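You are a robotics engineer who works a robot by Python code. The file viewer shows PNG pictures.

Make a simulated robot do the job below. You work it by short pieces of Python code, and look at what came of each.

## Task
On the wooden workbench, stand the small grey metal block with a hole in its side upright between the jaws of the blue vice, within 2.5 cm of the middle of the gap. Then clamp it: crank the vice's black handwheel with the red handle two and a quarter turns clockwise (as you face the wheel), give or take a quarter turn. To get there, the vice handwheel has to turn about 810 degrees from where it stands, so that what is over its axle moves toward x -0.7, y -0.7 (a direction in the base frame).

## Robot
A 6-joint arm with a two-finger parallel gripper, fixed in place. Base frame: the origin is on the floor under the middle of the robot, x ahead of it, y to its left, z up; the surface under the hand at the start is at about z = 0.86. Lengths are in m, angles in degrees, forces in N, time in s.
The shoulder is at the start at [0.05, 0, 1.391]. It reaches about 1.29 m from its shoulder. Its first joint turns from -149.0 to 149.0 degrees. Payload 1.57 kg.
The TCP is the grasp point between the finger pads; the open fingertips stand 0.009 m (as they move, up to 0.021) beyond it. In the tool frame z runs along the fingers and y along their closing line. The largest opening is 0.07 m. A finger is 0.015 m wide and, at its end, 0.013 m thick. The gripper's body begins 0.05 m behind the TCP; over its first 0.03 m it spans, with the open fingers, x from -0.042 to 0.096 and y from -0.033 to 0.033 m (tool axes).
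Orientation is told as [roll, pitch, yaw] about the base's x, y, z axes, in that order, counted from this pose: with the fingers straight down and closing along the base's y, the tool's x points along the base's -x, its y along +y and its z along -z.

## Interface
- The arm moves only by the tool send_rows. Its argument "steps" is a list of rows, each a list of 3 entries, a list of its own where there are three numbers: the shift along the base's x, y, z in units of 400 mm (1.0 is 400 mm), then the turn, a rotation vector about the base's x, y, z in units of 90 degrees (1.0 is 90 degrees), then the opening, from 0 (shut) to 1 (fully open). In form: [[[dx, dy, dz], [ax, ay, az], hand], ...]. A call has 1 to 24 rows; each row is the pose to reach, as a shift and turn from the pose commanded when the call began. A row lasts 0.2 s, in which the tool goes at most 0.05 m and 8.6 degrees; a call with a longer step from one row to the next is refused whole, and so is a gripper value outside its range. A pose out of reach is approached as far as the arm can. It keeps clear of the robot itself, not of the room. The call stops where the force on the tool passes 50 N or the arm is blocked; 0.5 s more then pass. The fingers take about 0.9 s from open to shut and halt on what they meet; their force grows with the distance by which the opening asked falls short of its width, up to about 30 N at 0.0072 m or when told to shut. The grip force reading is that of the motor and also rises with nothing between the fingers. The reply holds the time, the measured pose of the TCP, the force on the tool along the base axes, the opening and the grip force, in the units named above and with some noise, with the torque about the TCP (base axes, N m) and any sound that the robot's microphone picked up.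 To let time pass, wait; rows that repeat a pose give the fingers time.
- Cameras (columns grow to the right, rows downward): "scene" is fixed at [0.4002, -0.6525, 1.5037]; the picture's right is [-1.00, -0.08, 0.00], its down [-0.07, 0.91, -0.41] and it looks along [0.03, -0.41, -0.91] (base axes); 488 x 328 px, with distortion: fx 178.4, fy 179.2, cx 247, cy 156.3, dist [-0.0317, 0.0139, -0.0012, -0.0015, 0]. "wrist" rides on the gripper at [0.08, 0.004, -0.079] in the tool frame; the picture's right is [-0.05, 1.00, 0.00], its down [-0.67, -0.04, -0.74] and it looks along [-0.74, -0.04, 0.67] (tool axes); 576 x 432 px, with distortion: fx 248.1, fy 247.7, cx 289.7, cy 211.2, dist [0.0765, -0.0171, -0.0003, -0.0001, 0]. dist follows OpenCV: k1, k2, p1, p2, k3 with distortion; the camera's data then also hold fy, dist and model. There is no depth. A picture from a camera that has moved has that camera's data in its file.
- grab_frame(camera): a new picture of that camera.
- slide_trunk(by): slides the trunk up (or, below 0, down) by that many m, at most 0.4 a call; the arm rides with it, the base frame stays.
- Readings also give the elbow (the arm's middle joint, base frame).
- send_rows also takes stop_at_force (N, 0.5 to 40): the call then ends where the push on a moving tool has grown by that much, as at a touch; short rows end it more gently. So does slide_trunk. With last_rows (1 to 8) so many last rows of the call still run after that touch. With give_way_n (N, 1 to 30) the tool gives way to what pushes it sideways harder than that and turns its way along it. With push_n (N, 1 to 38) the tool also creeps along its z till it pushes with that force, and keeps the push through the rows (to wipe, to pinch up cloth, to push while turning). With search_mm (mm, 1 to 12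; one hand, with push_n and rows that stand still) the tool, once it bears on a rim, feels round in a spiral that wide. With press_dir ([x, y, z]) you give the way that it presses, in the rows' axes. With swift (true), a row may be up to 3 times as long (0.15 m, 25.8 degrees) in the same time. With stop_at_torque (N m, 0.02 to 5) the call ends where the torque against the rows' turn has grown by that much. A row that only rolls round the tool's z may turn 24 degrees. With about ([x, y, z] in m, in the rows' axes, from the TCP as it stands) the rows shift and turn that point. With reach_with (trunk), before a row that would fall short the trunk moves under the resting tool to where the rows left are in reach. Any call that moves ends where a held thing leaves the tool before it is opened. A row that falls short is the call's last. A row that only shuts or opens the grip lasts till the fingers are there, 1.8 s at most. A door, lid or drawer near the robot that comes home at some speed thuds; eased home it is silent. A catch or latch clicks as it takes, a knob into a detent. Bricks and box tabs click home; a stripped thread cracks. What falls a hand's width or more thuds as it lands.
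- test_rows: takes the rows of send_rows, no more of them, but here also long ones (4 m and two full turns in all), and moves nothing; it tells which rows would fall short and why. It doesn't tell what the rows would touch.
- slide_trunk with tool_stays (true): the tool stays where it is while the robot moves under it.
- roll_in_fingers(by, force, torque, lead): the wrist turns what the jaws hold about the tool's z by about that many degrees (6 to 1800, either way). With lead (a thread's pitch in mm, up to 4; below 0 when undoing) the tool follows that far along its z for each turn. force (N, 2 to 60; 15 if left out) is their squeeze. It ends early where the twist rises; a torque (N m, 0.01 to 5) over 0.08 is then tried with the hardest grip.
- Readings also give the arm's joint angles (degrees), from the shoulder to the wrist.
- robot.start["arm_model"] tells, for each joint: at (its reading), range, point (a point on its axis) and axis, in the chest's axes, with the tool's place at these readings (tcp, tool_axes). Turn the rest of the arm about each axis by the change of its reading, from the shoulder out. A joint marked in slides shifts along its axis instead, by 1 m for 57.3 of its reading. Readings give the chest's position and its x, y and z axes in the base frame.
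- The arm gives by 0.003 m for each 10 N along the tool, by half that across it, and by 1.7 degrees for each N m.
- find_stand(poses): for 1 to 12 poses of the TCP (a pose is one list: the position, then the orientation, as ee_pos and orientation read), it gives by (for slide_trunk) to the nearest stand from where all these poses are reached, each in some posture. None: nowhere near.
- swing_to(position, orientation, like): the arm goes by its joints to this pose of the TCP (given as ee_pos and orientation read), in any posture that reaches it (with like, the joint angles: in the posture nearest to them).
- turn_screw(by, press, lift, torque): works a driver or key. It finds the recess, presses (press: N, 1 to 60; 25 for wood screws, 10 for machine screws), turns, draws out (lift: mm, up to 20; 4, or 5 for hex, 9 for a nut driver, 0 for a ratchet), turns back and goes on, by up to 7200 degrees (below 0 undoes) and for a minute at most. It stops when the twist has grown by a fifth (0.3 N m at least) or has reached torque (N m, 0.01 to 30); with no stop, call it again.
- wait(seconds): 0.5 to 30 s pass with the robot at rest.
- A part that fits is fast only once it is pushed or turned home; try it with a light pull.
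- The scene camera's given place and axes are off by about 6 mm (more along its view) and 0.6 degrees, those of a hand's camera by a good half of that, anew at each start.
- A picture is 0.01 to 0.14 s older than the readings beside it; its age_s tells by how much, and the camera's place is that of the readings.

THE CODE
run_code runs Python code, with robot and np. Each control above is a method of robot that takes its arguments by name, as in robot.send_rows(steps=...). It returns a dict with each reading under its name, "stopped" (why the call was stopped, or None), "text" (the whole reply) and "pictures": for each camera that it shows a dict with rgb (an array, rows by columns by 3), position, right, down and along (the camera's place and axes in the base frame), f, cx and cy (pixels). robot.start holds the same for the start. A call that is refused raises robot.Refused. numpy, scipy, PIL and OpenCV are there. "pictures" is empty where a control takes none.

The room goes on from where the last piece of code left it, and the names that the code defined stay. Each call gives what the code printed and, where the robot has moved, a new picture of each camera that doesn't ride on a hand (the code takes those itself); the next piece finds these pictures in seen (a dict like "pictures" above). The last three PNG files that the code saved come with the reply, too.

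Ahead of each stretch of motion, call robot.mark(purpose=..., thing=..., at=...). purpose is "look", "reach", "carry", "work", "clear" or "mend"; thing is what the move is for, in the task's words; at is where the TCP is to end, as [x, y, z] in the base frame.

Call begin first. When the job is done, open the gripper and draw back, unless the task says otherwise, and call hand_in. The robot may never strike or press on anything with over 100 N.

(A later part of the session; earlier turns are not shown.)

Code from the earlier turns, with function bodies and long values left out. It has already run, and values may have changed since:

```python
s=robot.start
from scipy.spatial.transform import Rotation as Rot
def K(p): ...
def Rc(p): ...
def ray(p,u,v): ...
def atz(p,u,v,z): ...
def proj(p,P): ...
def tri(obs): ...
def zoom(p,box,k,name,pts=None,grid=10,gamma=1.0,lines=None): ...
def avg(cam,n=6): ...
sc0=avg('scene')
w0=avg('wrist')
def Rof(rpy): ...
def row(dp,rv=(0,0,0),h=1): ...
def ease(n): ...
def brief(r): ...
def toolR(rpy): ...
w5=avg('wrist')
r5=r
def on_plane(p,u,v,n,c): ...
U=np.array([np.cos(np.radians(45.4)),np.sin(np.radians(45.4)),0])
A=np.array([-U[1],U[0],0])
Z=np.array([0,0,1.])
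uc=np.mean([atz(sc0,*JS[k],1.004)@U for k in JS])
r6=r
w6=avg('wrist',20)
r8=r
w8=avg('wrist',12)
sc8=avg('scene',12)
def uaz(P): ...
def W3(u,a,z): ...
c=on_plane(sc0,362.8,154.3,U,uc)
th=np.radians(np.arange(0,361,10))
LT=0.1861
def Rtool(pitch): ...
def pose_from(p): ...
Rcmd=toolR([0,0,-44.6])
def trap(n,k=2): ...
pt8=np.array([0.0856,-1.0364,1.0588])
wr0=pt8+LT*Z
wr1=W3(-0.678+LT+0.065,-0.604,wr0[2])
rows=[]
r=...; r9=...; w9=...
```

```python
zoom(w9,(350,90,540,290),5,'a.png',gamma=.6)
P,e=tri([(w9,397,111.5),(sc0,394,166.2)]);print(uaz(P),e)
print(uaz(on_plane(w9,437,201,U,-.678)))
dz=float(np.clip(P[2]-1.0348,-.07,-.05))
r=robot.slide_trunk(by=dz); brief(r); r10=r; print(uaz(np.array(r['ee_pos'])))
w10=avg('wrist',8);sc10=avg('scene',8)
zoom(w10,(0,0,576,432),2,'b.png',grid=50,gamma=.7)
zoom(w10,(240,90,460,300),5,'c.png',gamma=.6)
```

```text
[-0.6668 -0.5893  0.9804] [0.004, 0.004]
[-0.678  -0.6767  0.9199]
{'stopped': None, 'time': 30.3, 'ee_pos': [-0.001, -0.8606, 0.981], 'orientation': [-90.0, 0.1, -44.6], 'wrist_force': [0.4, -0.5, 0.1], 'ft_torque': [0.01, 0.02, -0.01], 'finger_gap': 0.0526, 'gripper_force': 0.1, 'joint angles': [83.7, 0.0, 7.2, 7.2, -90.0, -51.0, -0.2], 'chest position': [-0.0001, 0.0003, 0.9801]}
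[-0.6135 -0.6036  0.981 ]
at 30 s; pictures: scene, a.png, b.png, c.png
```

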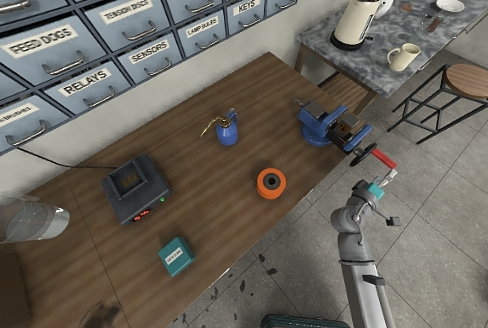

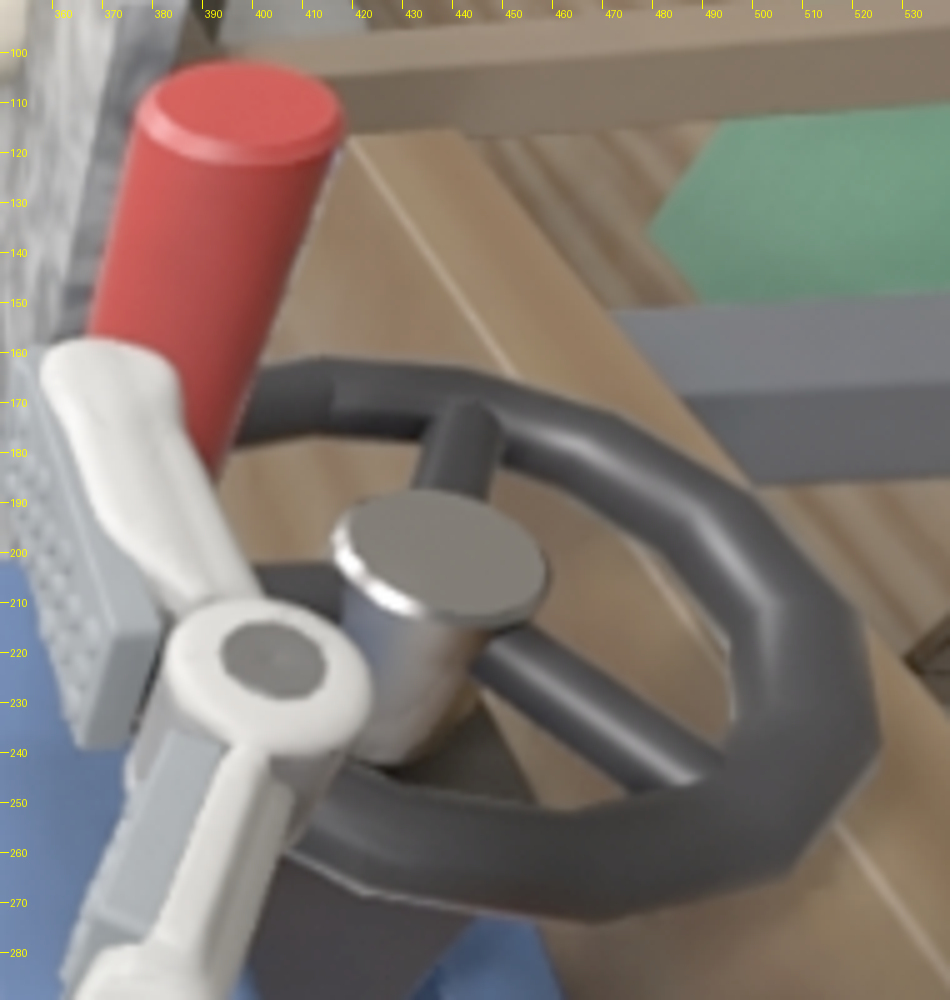

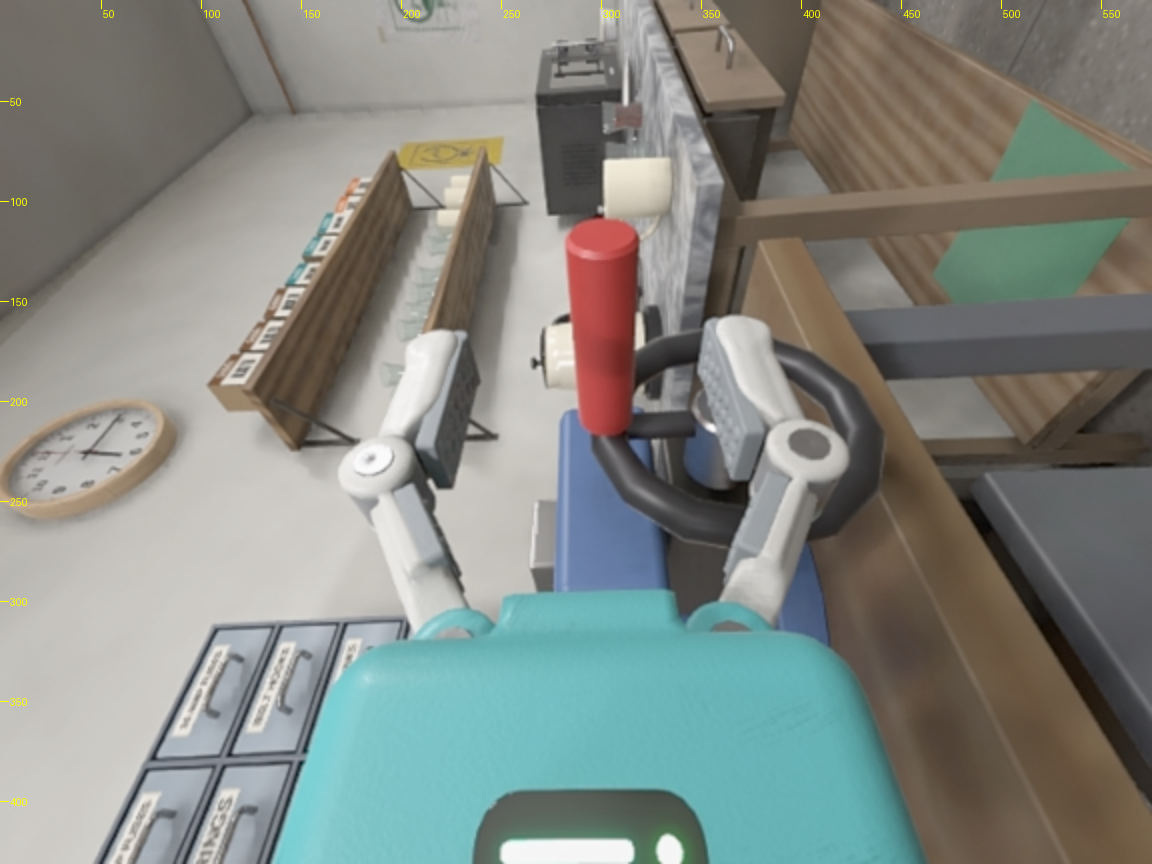

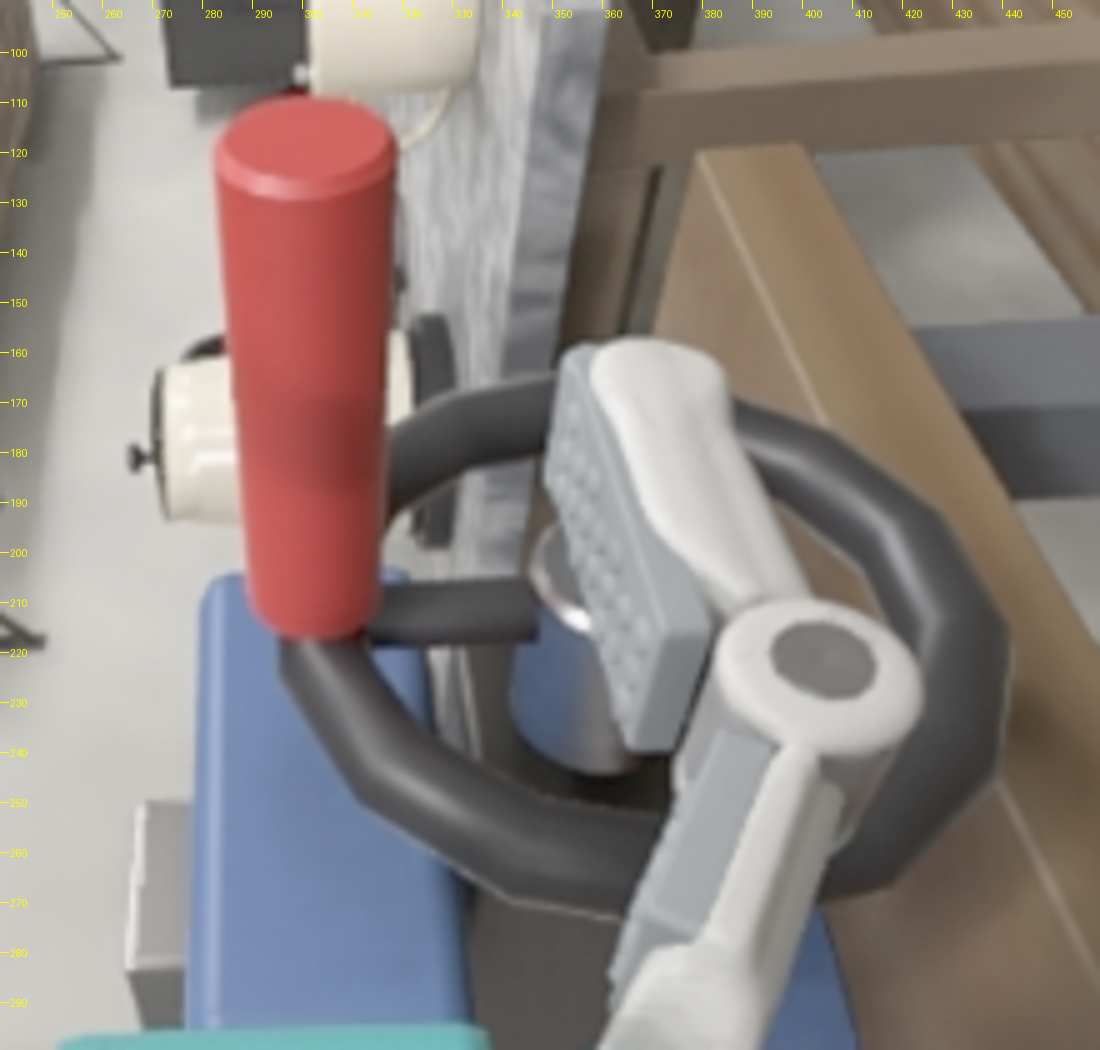

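```python
# camera in tool frame from the start data
Rts=toolR(s['orientation']); RC=np.mean([toolR(rr['orientation']).T@Rc(w) for rr,w in [(s,w0),(r5,w5),(r6,w6),(r8,w8),(r9,w9),(r10,w10)]],0)
u_,_,vt=np.linalg.svd(RC);RC=u_@vt;print(RC)
tC=np.array([.08,.004,-.079])
def withpose(w,p,R):
    q=dict(w);M=R@RC;q['position']=p+R@tC;q['right'],q['down'],q['along']=M.T;return q
print(dz,uaz(w9['position']),uaz(w10['position']))
q9=withpose(w9,W3(-.613,-.6038,1.0347),Rtool(0));q10=withpose(w10,W3(-.613,-.6038,1.0347+dz),Rtool(0))
Ph,e=tri([(q9,397.5,110.3),(q10,300.6,116.8)]);print('handle end',uaz(Ph),e)
for n,a,b in [('rim near',(423,268.5),(342.5,270.3)),('rim low',(507,263.5),(417,267)),('hubside',(428.5,210.5),(354,213))]:
    P,e=tri([(q9,*a),(q10,*b)]);print(n,uaz(P),e)
from scipy.optimize import least_squares
outer9=[(403,162.5),(415,160.8),(443,163),(473,171.7),(500,187),(521,211),(525.5,237),(507,263.5),(468,274),(423,268.5),(407,259.5)]
inner9=[(398,178.3),(416,176),(432,177.5),(455,183.7),(468,190),(480,198),(494.5,214),(496.5,232),(462,251.7),(428,247)]
outer10=[(318,174),(327,168),(350,163.3),(388,169.5),(406,176),(427,191),(441.5,217),(439.5,243),(417,267),(342.5,270.3),(311,250),(295.5,224)]
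inner10=[(319,191),(330,183),(347,179),(391,184),(400,189),(412,201),(422,217),(312,220),(323,236),(346,248),(370,252)]
def segdist(o,d,a,b):
    ts=np.linspace(0,1,41)[:,None];P=a+(b-a)*ts;return np.linalg.norm(np.cross(P-o,d),axis=1).min()
def verts(x,n=12):
    c=W3(*x[:3]);return [c+x[3]*(Z*np.cos(t)-U*np.sin(t)) for t in x[5]+np.arange(n+1)*2*np.pi/n]
rs=[ray(q9,*p) for p in outer9+inner9]+[ray(q10,*p) for p in outer10+inner10]
def res(x,n):
    V=verts(x,n);return [min(segdist(o,d,V[i],V[i+1]) for i in range(n))-x[4] for o,d in rs]
for n in (12,14,16):
    f=least_squares(res,[-.675,-.675,.925,.05,.007,0.0],args=(n,),x_scale=[.01]*5+[.2]);print(n,f.x,np.degrees(f.x[5]),np.std(f.fun))
    print(' hub',uaz(on_plane(q9,438,200.2,U,f.x[0])),' handle rel',uaz(Ph)-f.x[:3])
```

```text
[[-0.0524 -0.666  -0.7441]
 [ 0.9986 -0.0339 -0.0399]
 [ 0.0014 -0.7452  0.6669]]
-0.05443555809037259 [-0.5346 -0.5233  1.0316] [-0.5337 -0.5229  0.977 ]
handle end [-0.6717 -0.5956  0.9739] [0.0001, 0.0001]
rim near [-0.6208 -0.6848  0.9475] [0.0003, 0.0003]
rim low [-0.6187 -0.6764  0.9005] [0.0009, 0.0009]
hubside [-0.6608 -0.6699  0.9346] [0.0, 0.0]
12 [-0.6719 -0.6793  0.9235  0.0515  0.0069 -0.1048] -6.002100473741117 0.0006551219001167107
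 hub [-0.6719 -0.6708  0.9234]  handle rel [0.0002 0.0837 0.0504]
14 [-0.6725 -0.6796  0.9239  0.051   0.0068  0.1928] 11.04398076223996 0.0005743926591980662
 hub [-0.6725 -0.6714  0.923 ]  handle rel [0.0008 0.084  0.05  ]
16 [-0.6721 -0.6793  0.9239  0.0511  0.0069  0.0174] 0.9953430013351268 0.000656414129140296
 hub [-0.6721 -0.6709  0.9233]  handle rel [0.0004 0.0837 0.05  ]
at 30 s; pictures: none, as the robot has not moved
```

```python
ZW=1.0347+dz  # wrist height
pc=W3(-.613,-.6038,ZW);pitc=0.
def pitch_for(z): return np.degrees(np.arcsin((ZW-z)/LT))
def mkrows(Ps,hs):
    out=[]
    for P,h in zip(Ps,hs):
        out.append(row(P-pc,Rot.from_matrix(Rtool(pitch_for(P[2]))@Rtool(pitch_for(pc[2])).T).as_rotvec(degrees=True),h))
    return out
G=W3(-.675,-.611,.976)
RR=.0505
def crank(th,lead=0): 
    t=np.radians(th);return G-RR*Z+RR*(Z*np.cos(t)-U*np.sin(t))-A*lead*th/360
print(robot.test_rows(steps=mkrows([crank(t,.012) for t in np.linspace(0,810,24)],[.2]*24))['text'])
Ps=[pc+(G-pc)*t for t in ease(4)]+[G]
r=robot.send_rows(steps=mkrows(Ps,[.75,.75,.7,.6,.15]));pc=G.copy();brief(r);r11=r;print(uaz(np.array(r['ee_pos'])),uaz(np.array(r['wrist_force'])),uaz(np.array(r['ft_torque'])))
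w11=avg('wrist',8);sc11=avg('scene',8)
zoom(w11,(0,0,576,432),2,'a.png',grid=50,gamma=.7)
zoom(sc11,(300,95,430,215),8,'b.png',gamma=.7)
```

```text
every row is in reach
{'stopped': None, 'time': 32.2, 'ee_pos': [-0.0398, -0.9082, 0.9754], 'orientation': [-88.4, 0.2, -44.7], 'wrist_force': [-0.8, 0.6, 0.0], 'ft_torque': [-0.09, -0.18, -0.07], 'finger_gap': 0.021, 'gripper_force': 30.2, 'joint angles': [86.9, 0.0, 8.5, 8.5, -87.9, -47.9, -1.6], 'chest position': [-0.0001, 0.0001, 0.9801]}
[-0.6746 -0.6094  0.9754] [-0.1345  0.9909  0.    ] [-0.1914 -0.0623 -0.07  ]
at 32 s; pictures: scene, a.png, b.png
```

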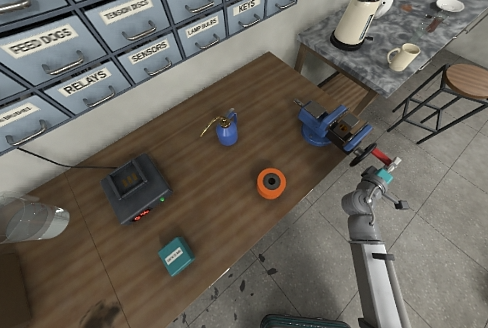

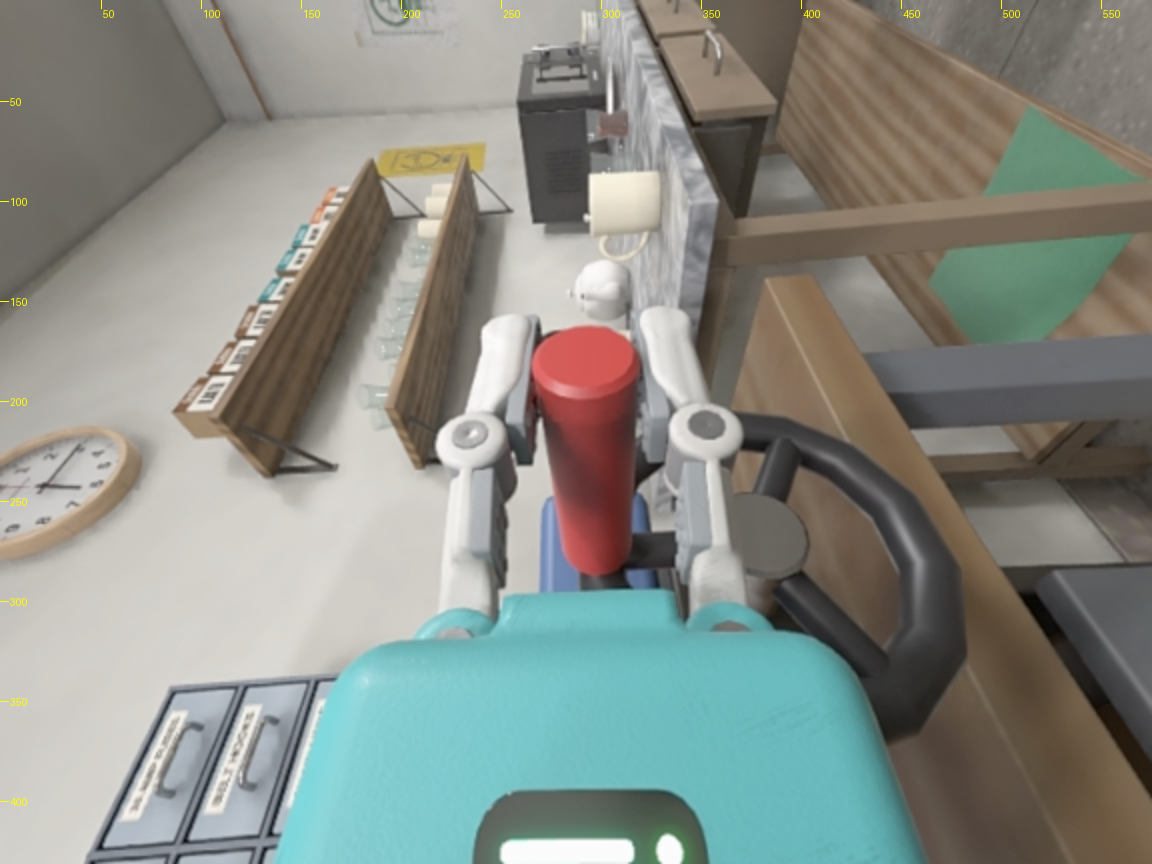

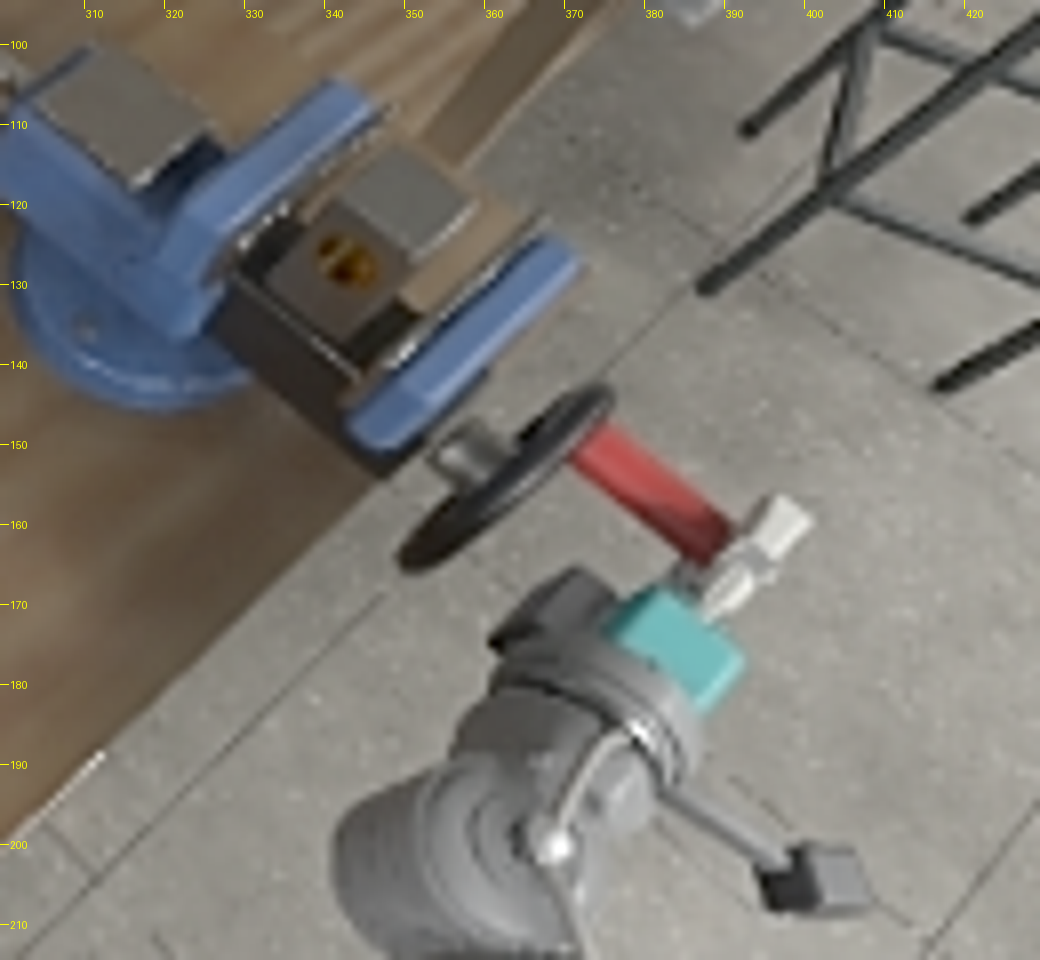

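```python
robot.mark(purpose='work',thing='vice handwheel',at=list(map(float,crank(810,.006))))
log=[]
def report(r,th):
    p=uaz(np.array(r['ee_pos']));F=uaz(np.array(r['wrist_force']));T=uaz(np.array(r['ft_torque']));t=np.radians(th)
    rad=np.array([-np.sin(t),0,np.cos(t)]);tan=np.array([-np.cos(t),0,-np.sin(t)])
    print(f"th {th} stop {r['stopped']} pos {p} err {p-uaz(pc)} ori {r['orientation']} Frad {F@rad:.1f} Ftan {F@tan:.1f} Fax {F[1]:.1f} T {T} gap {r['finger_gap']} chest {r['chest position'][2]}", [l for l in r['text'].split('\n') if 'sound' in l or 'heard' in l])
    log.append((th,p,F,T));return F@rad,F@tan,F[1]
ths=60*trap(6,1)
Ps=[crank(t,.006) for t in ths]
r=robot.send_rows(steps=mkrows(Ps,[.15]*len(Ps)));pc=Ps[-1].copy();report(r,60);r12=r
w12=avg('wrist',8);sc12=avg('scene',8)
zoom(w12,(0,0,576,432),2,'a.png',grid=50,gamma=.7)
zoom(sc12,(300,95,430,215),8,'b.png',gamma=.7)
```

```text
th 60 stop None pos [-0.7248 -0.6118  0.9496] err [-0.006   0.0002 -0.0011] ori [-80.3, 0.2, -44.7] Frad 29.6 Ftan -13.5 Fax -5.7 T [-0.0682 -0.6571 -0.2   ] gap 0.0208 chest 0.9794 []
at 34 s; pictures: scene, a.png, b.png
```

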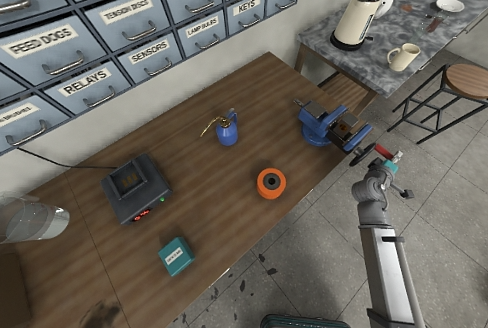

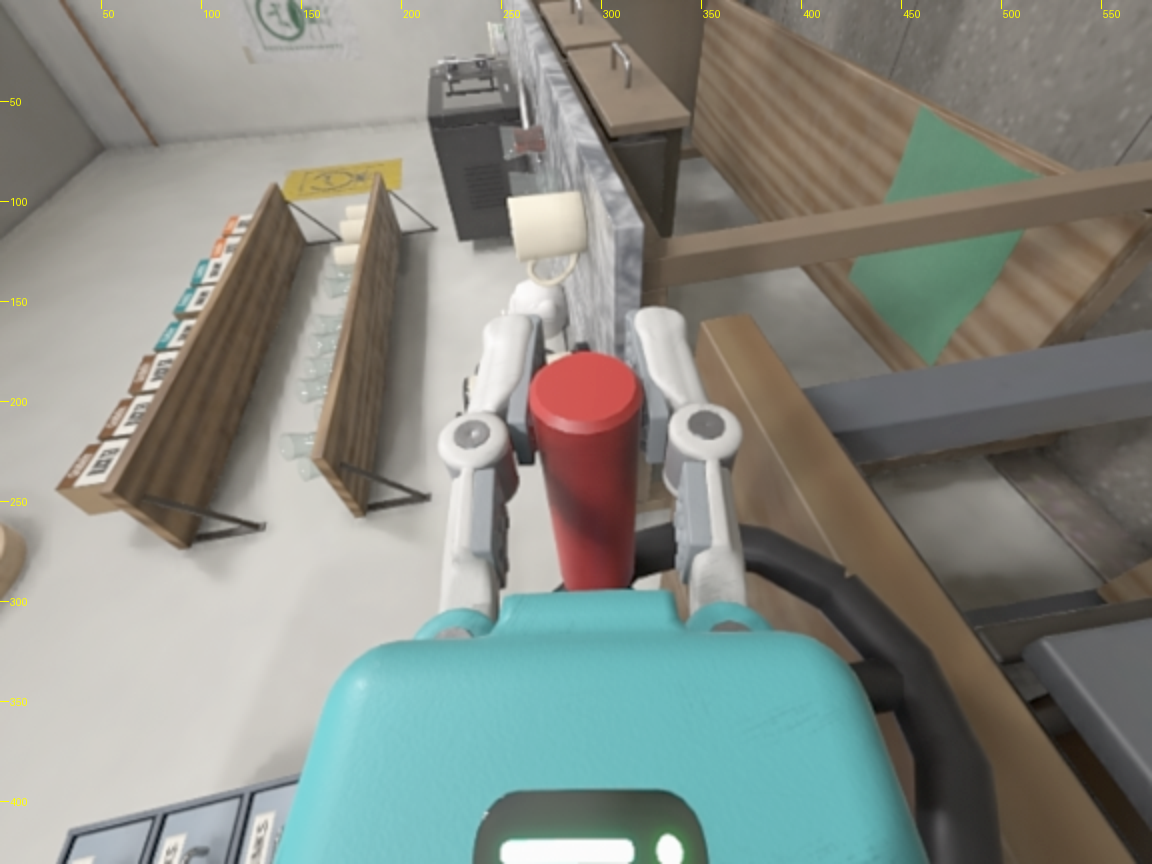

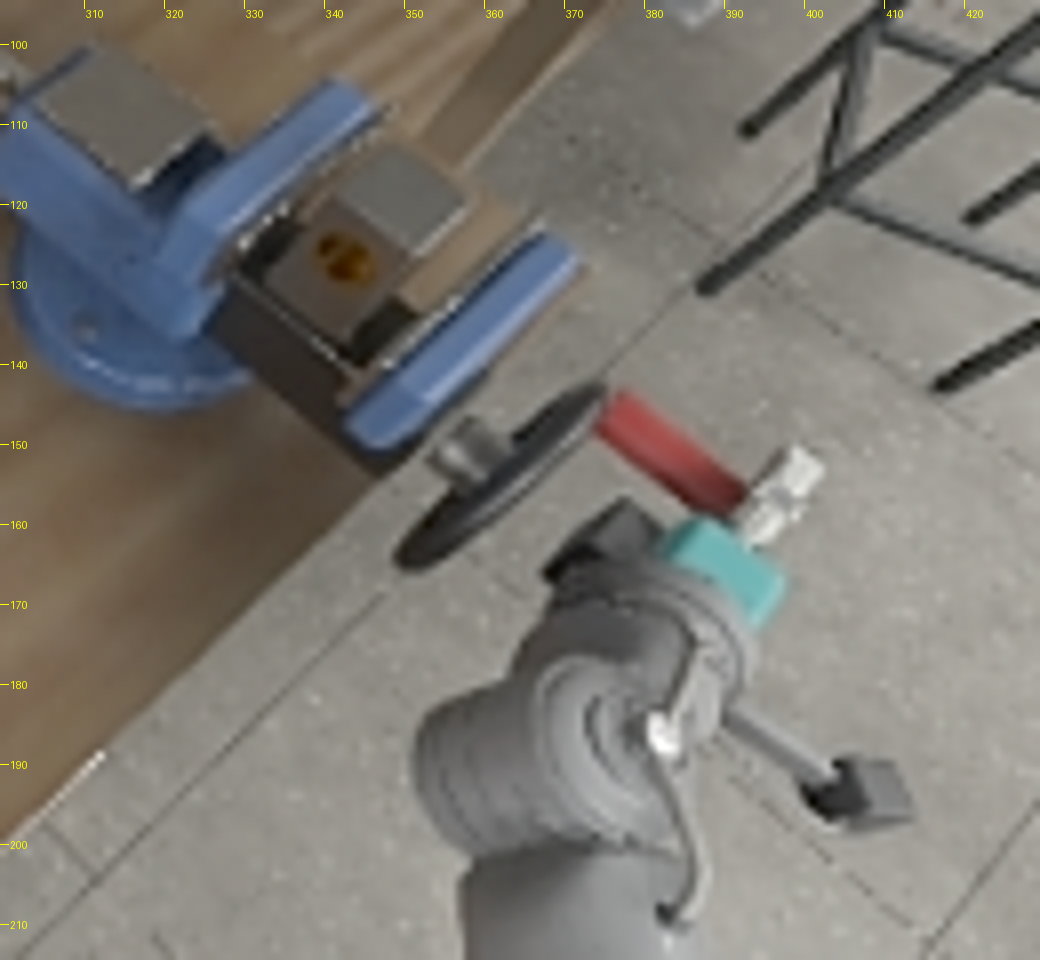

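```python
zoom(w11,(250,150,490,380),4,'a.png',gamma=.6)
zoom(w12,(230,140,370,310),6,'b.png',gamma=.6)
q11=withpose(w11,G,Rtool(pitch_for(G[2])))
P,e=tri([(q9,397.5,110.3),(q10,300.6,116.8),(q11,293,177.3)]);print('handle',uaz(P),e)
H,e=tri([(q9,438,200.2),(q11,380.5,266)]);print('hub',uaz(H),e,uaz(P-H))
def intool(u,v,x):
    q=withpose(w11,np.zeros(3),np.eye(3));return on_plane(q,u,v,np.array([1.,0,0]),x)
print(intool(293,177.3,.015),intool(293,192.5,.014))
```

```text
handle [-0.6716 -0.5955  0.974 ] [0.0001, 0.0002, 0.0002]
hub [-0.6722 -0.6708  0.9236] [0.0003, 0.0003] [0.0006 0.0753 0.0505]
[ 0.015   0.0018 -0.0026] [ 0.014   0.0017 -0.0103]
at 34 s; pictures: a.png, b.png
```

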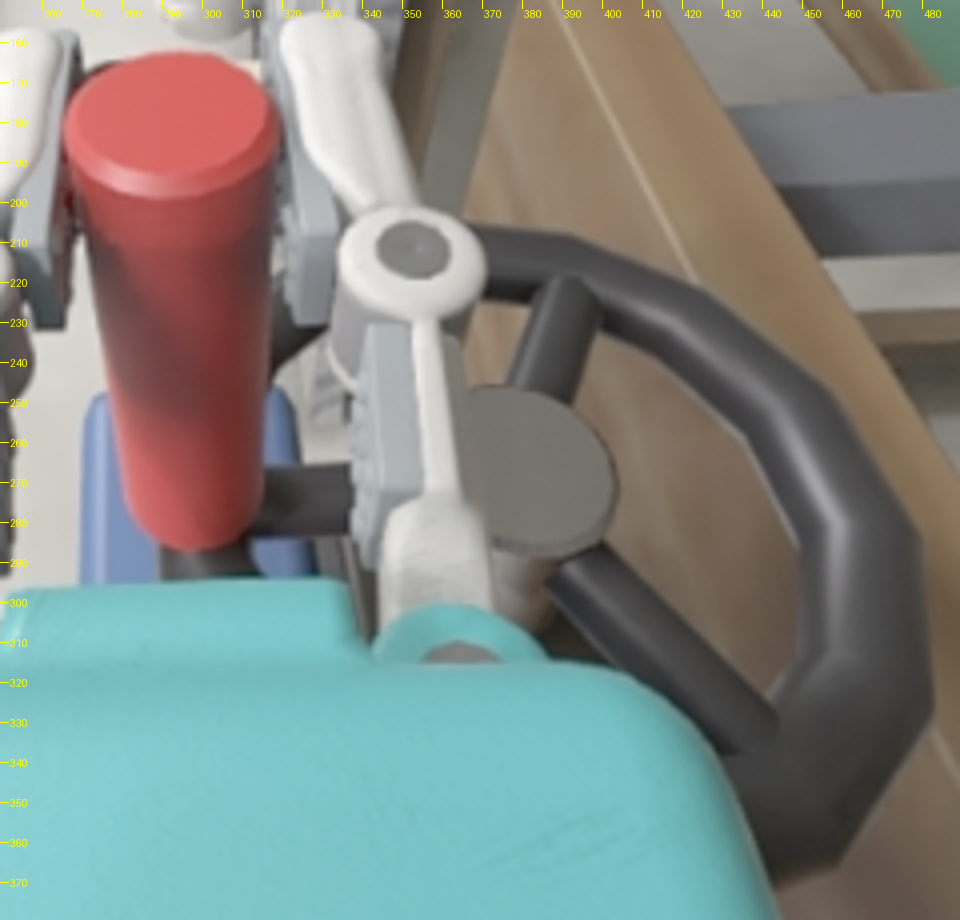

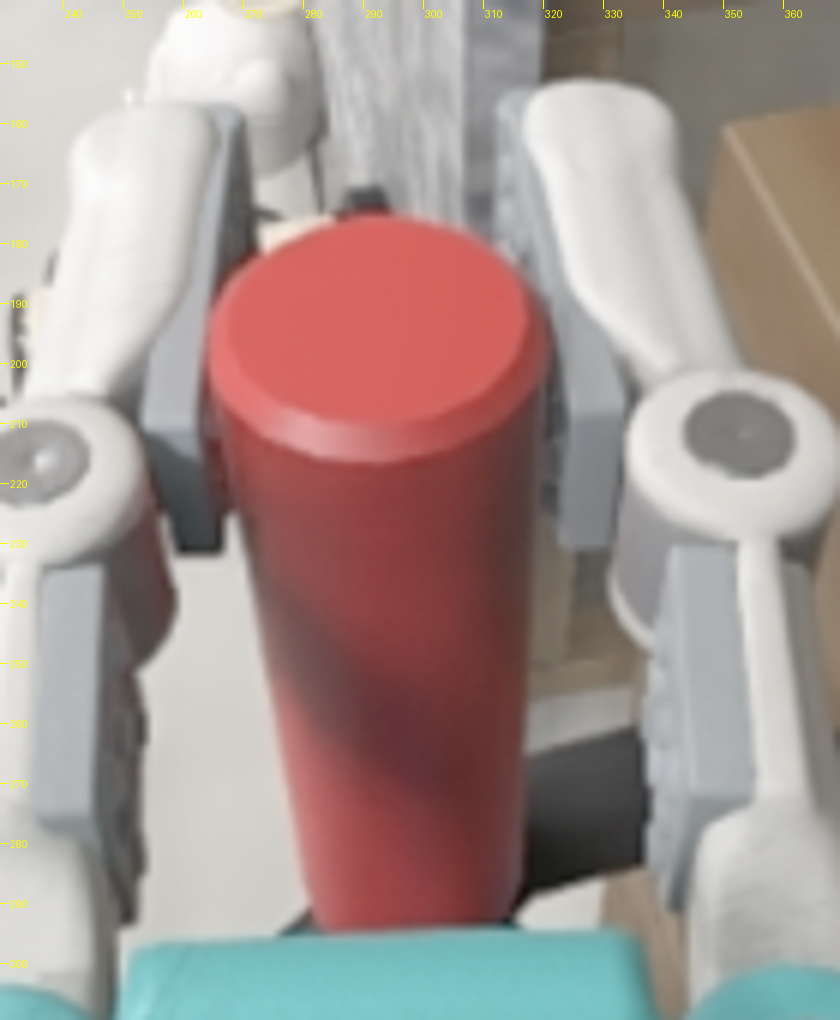

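```python
import time
UC,ZC,RH=-.672,.976-RR,.011
def gpath(th,par,b=.003):
    # par: s amplitude, s phase, s width, preload, switch angle, switch width, s first harmonic
    sa,sp,sw,pl,f1,fw,s1=par
    t=np.radians(th);hu=UC-RR*np.sin(t);hz=ZC+RR*np.cos(t);p=np.arcsin((ZW-hz)/LT)
    ph=th-np.degrees(p);k=np.floor((ph+90)/180);f=ph-180*k;sg=1-2*(k%2)
    sv=.001+sg*(sa*np.exp(-((f-sp)/sw)**2)+s1*np.cos(np.radians(f)))
    w=.5*(1-np.tanh((f-f1)/fw))
    nv=sg*(b/2*(2*w-1)+pl*w*np.exp(-(f/45)**2))
    return hu+sv*np.cos(p)-nv*np.sin(p), hz+sv*np.sin(p)+nv*np.cos(p)
def sim(par,cs,rate=70,dt=.003,t0=90,t1=470,trace=False):
    tau,b,du,dz_,dR,mu,kn=cs;kt=4000;I=.003
    R=RR+dR
    pu,pz=gpath(np.zeros_like(par[0]+tau)+t0,par);th=np.radians(t0)+0*pu;om=0*pu;Ft=0*pu
    Fm=0*pu;smin=0*pu;smax=0*pu;p=np.arcsin((ZW-pz)/LT);tr=[]
    for i in range(int((t1-t0)/rate/dt)):
        g=t0+rate*dt*i;cu,cz=gpath(g,par)
        vu=(cu-pu)/.12;vz=(cz-pz)/.12;pu=pu+vu*dt;pz=pz+vz*dt;pn=np.arcsin((ZW-pz)/LT);pd=(pn-p)/dt;p=pn
        hu=UC+du-R*np.sin(th);hz=ZC+dz_+R*np.cos(th);cp,sp_=np.cos(p),np.sin(p)
        n=-(hu-pu)*sp_+(hz-pz)*cp;sv=-(hu-pu)*cp-(hz-pz)*sp_
        sd=np.sign(n);N=kn*np.maximum(abs(n)-b/2,0);f=th-p
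        lev=R*np.cos(f)+sd*RH
        Ft=np.clip(Ft+kt*dt*(-vu*cp-vz*sp_+sd*RH*pd-om*lev),-mu*N,mu*N)
        M=Ft*lev+sd*N*R*np.sin(f)-.05*om
        om=om+M/I*dt;om=np.sign(om)*np.maximum(abs(om)-tau/I*dt,0);th=th+om*dt
        sv=sv+Ft/kt
        if i*dt>.4: Fm=np.maximum(Fm,np.hypot(N,Ft));smin=np.minimum(smin,sv);smax=np.maximum(smax,sv)
        if trace: tr.append((g,np.degrees(th),np.hypot(N,Ft),sv))
    ok=abs(np.degrees(th)-t1+8)<25
    return (ok,Fm,smin,smax,tr)
rng=np.random.default_rng(0)
def cases(n): return [rng.uniform(.02,.25,n),rng.uniform(.0018,.0042,n),rng.normal(0,.001,n),rng.normal(0,.0005,n),rng.normal(0,.0004,n),rng.uniform(.9,1.2,n),rng.uniform(3500,6700,n)]
cs=cases(40)
t_=time.time()
for par in [(0,20,25,0,20,8,0),(.006,20,25,.002,20,8,0),(.008,20,28,.002,20,8,-.003)]:
    ok,Fm,a,b,_=sim([np.float64(x) for x in par],cs);print(par,ok.mean(),np.percentile(Fm,[50,90,100]),a.min(),b.max())
mu_=np.array([.007,20,26,.002,20,8,-.002]);sd_=np.array([.003,8,6,.001,7,3,.003])
for it in range(7):
    X=mu_+sd_*rng.normal(size=(60,7));X[:,2]=np.clip(X[:,2],18,40);X[:,5]=np.clip(X[:,5],7,25)
    ok,Fm,a,b,_=sim([X[:,i:i+1] for i in range(7)],[c[None] for c in cs])
    good=ok&(a>-.013)&(b<.015)
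    J=np.where(good,np.minimum(Fm,80),100);J=np.sqrt((J**2).mean(1));el=np.argsort(J)[:10]
    mu_=X[el].mean(0);sd_=X[el].std(0)*1.2;print(it,J[el[0]].round(1),mu_)
cs2=cases(200);ok,Fm,a,b,_=sim(list(mu_),cs2);print(ok.mean(),np.percentile(Fm,[50,90,100]),np.percentile(a,[0,10,50]),np.percentile(b,[50,90,100]),time.time()-t_)
```

```text
(0, 20, 25, 0, 20, 8, 0) 0.225 [192.8343 229.1636 258.0168] -0.04830718043284022 0.04032701306336503
(0.006, 20, 25, 0.002, 20, 8, 0) 0.875 [ 58.6165 116.2905 147.6677] -0.03215442048808523 0.026816380529702113
(0.008, 20, 28, 0.002, 20, 8, -0.003) 0.875 [ 64.7868 118.4185 150.1338] -0.03314200890314478 0.027666955894000613
0 54.4 [ 0.0075 21.9546 26.3535  0.0031 21.3102  8.4215 -0.0032]
1 45.3 [ 0.0073 24.8321 27.1875  0.0036 22.4601  7.7625 -0.0032]
2 36.2 [ 0.0086 29.9351 26.4548  0.0038 24.5239  8.021  -0.0029]
3 36.5 [ 0.0097 30.0072 20.7125  0.0038 21.7203  7.7952 -0.0031]
4 34.9 [ 0.012  30.4599 19.2759  0.0039 22.1729  8.0724 -0.0031]
5 34.1 [ 0.0133 30.7739 18.7372  0.0042 19.6513  7.9109 -0.0036]
6 33.7 [ 0.0149 31.3497 18.5247  0.0042 17.6553  7.878  -0.0039]
1.0 [ 29.4999  39.0709 113.2843] [-0.027  -0.0097 -0.0076] [0.0097 0.0118 0.0196] 4.337622404098511
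at 34 s; pictures: none, as the robot has not moved
```

```python
def th_of(ph):
    th=np.array(ph,float)
    for _ in range(40): th=ph+np.degrees(np.arcsin((ZW-ZC-RR*np.cos(np.radians(th)))/LT))
    return th
NK=15;DP=180/NK   # rows of 12 degrees
def knots(X,idx):
    idx=np.array(idx);ph=idx*DP;t=np.radians(th_of(ph));hu=UC-RR*np.sin(t);hz=ZC+RR*np.cos(t);p=np.arcsin((ZW-hz)/LT)
    j=(idx+7)%NK;sg=1-2*(((idx+7)//NK)%2)
    sv=.001+sg*X[...,j];nv=sg*X[...,NK+j]
    return hu+sv*np.cos(p)-nv*np.sin(p), hz+sv*np.sin(p)+nv*np.cos(p)
def sim2(X,cs,i0=8,i1=39,dt=.004,trace=False):
    tau,b,du,dz_,dR,mu,kn,lag,dl,kt,visc=[c[None] for c in cs];I=.002
    KU,KZ=knots(X,np.arange(i0,i1+1));R=RR+dR
    pu=KU[:,:1]+0*tau;pz=KZ[:,:1]+0*tau;th=np.radians(th_of(i0*DP))+0*pu;om=0*pu;Ft=0*pu
    Fm=0*pu;smin=0*pu;smax=0*pu;p=np.arcsin((ZW-pz)/LT);tr=[];ns=int(round(.2/dt))
    for k in range(i1-i0):
      for i in range(ns):
        a=(i+1)/ns;cu=KU[:,k:k+1]*(1-a)+KU[:,k+1:k+2]*a;cz=KZ[:,k:k+1]*(1-a)+KZ[:,k+1:k+2]*a
        vu=(cu-pu)/lag;vz=(cz-pz)/(lag+dl);pu=pu+vu*dt;pz=pz+vz*dt;pn=np.arcsin((ZW-pz)/LT);pd=(pn-p)/dt;p=pn
        hu=UC+du-R*np.sin(th);hz=ZC+dz_+R*np.cos(th);cp,sp_=np.cos(p),np.sin(p)
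        n=-(hu-pu)*sp_+(hz-pz)*cp;sv=-(hu-pu)*cp-(hz-pz)*sp_
        sd=np.sign(n);N=kn*np.maximum(abs(n)-b/2,0);f=th-p
        lev=R*np.cos(f)+sd*RH
        Ft=np.clip(Ft+kt*dt*(-vu*cp-vz*sp_+sd*RH*pd-om*lev),-mu*N,mu*N)
        M=Ft*lev+sd*N*R*np.sin(f)-visc*om
        om=om+M/I*dt;om=np.sign(om)*np.maximum(abs(om)-tau/I*dt,0);th=th+om*dt
        sv=sv+Ft/kt
        if k>=1: Fm=np.maximum(Fm,np.hypot(N,Ft));smin=np.minimum(smin,sv);smax=np.maximum(smax,sv)
      if trace: tr.append((i0+k+1,np.degrees(th),np.hypot(N,Ft),sv))
    ok=abs(np.degrees(th)-th_of(i1*DP)+8)<25
    return (ok,Fm,smin,smax,tr)
def cases(n): return [rng.uniform(.02,.22,n),rng.uniform(.0008,.003,n),rng.normal(0,.001,n),rng.normal(0,.0005,n),rng.normal(0,.0003,n),rng.uniform(.9,1.2,n),rng.uniform(3500,6700,n),rng.uniform(.05,.16,n),rng.uniform(-.015,.015,n),rng.uniform(3000,5000,n),rng.uniform(.02,.06,n)]
def cost(X,cs):
    ok,Fm,a,b,_=sim2(X,cs)
    J=np.where(ok,np.minimum(Fm,80),110)+np.minimum(4000*(np.maximum(-.009-a,0)+np.maximum(b-.011,0)),50)
    e=lambda Y:np.concatenate([-Y[:,-1:],Y,-Y[:,:1]],1)
    reg=sum((np.diff(e(Y),2,axis=1)**2).sum(1) for Y in (X[:,:NK],X[:,NK:]))*1e6
    return (J**3).mean(1)**(1/3)+.02*reg+.01*(X[:,NK:]**2).sum(1)*1e6
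f=(np.arange(NK)-7)*DP
w=.5*(1-np.tanh((f-22)/8))
x=np.r_[.011*np.exp(-((f-30)/20)**2)-.003*np.cos(np.radians(f)), .001*(2*w-1)+.0035*w*np.exp(-(f/45)**2)]
def optimise(x,cases,its=70):
    Kk=np.exp(-.5*((f[:,None]-f[None])/14)**2);C=np.block([[Kk*.0015**2,0*Kk],[0*Kk,Kk*.0008**2]])+np.eye(2*NK)*.0002**2
    for it in range(its):
        cs=cases(40);X=rng.multivariate_normal(x,C,80);J=cost(X,cs);el=np.argsort(J)[:16]
        D=X[el]-x;x=x+D.mean(0);C=.88*C+.12*D.T@D/16
        if it%10==0: print(it,J[el].mean().round(1))
    return x
t_=time.time();x=optimise(x,cases)
print(np.c_[f,x[:NK]*1e3,x[NK:]*1e3].round(1))
ok,Fm,a,b,_=sim2(x[None],cases(400));print(ok.mean(),np.percentile(Fm,[50,90,99,100]),np.percentile(a,[0,10,50]),np.percentile(b,[50,90,100]),time.time()-t_)
```

```text
0 40.7
10 37.7
20 28.8
30 33.2
40 30.7
50 29.8
60 29.4
[[-84.   -0.4  -0.4]
 [-72.   -4.8   0. ]
 [-60.   -6.1  -0. ]
 [-48.   -2.9   1.4]
 [-36.    0.6   2.5]
 [-24.    1.8   3.5]
 [-12.    1.5   4.4]
 [  0.    2.7   4.4]
 [ 12.    5.8   3.9]
 [ 24.   10.3  -0.4]
 [ 36.    7.3  -0.1]
 [ 48.    1.5   1.6]
 [ 60.   -3.6   1.7]
 [ 72.   -6.    1.7]
 [ 84.   -3.9   1.4]]
1.0 [20.1852 26.7762 34.741  38.5259] [-0.0149 -0.0088 -0.0072] [0.01   0.0116 0.0141] 39.619431018829346
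at 34 s; pictures: none, as the robot has not moved
```

```python
HL=.336;LEAD=.012;A0=-.616
Ps=[pc.copy()]
for i,(ph,sv) in enumerate([(60,-.004),(72,-.004),(84,-.002),(96,.001),(108,.004)]):
    th=float(th_of(ph));t=np.radians(th);hu=UC-RR*np.sin(t);hz=ZC+RR*np.cos(t);p=np.arcsin((ZW-hz)/LT)
    Ps.append(W3(hu+sv*np.cos(p),-.611+(A0+.611)*min(1,(i+1)/3)-LEAD*th/360,hz+sv*np.sin(p)))
r=robot.send_rows(steps=mkrows(Ps,[HL]*len(Ps)));pc=Ps[-1].copy();report(r,th);r13=r
w13=avg('wrist',8);sc13=avg('scene',8)
zoom(w13,(0,0,576,432),2,'a.png',grid=50,gamma=.7)
zoom(w13,(230,140,370,310),6,'c.png',gamma=.6)
zoom(sc13,(300,95,430,215),8,'b.png',gamma=.7)
```

```text
th 137.66004239381155 stop None pos [-0.7043 -0.6187  0.8902] err [-0.0018  0.0019  0.    ] ori [-61.0, 0.0, -44.7] Frad 0.9 Ftan -4.7 Fax -1.1 T [-0.0213 -0.0069 -0.04  ] gap 0.0245 chest 0.9798 []
at 36 s; pictures: scene, a.png, c.png, b.png
```

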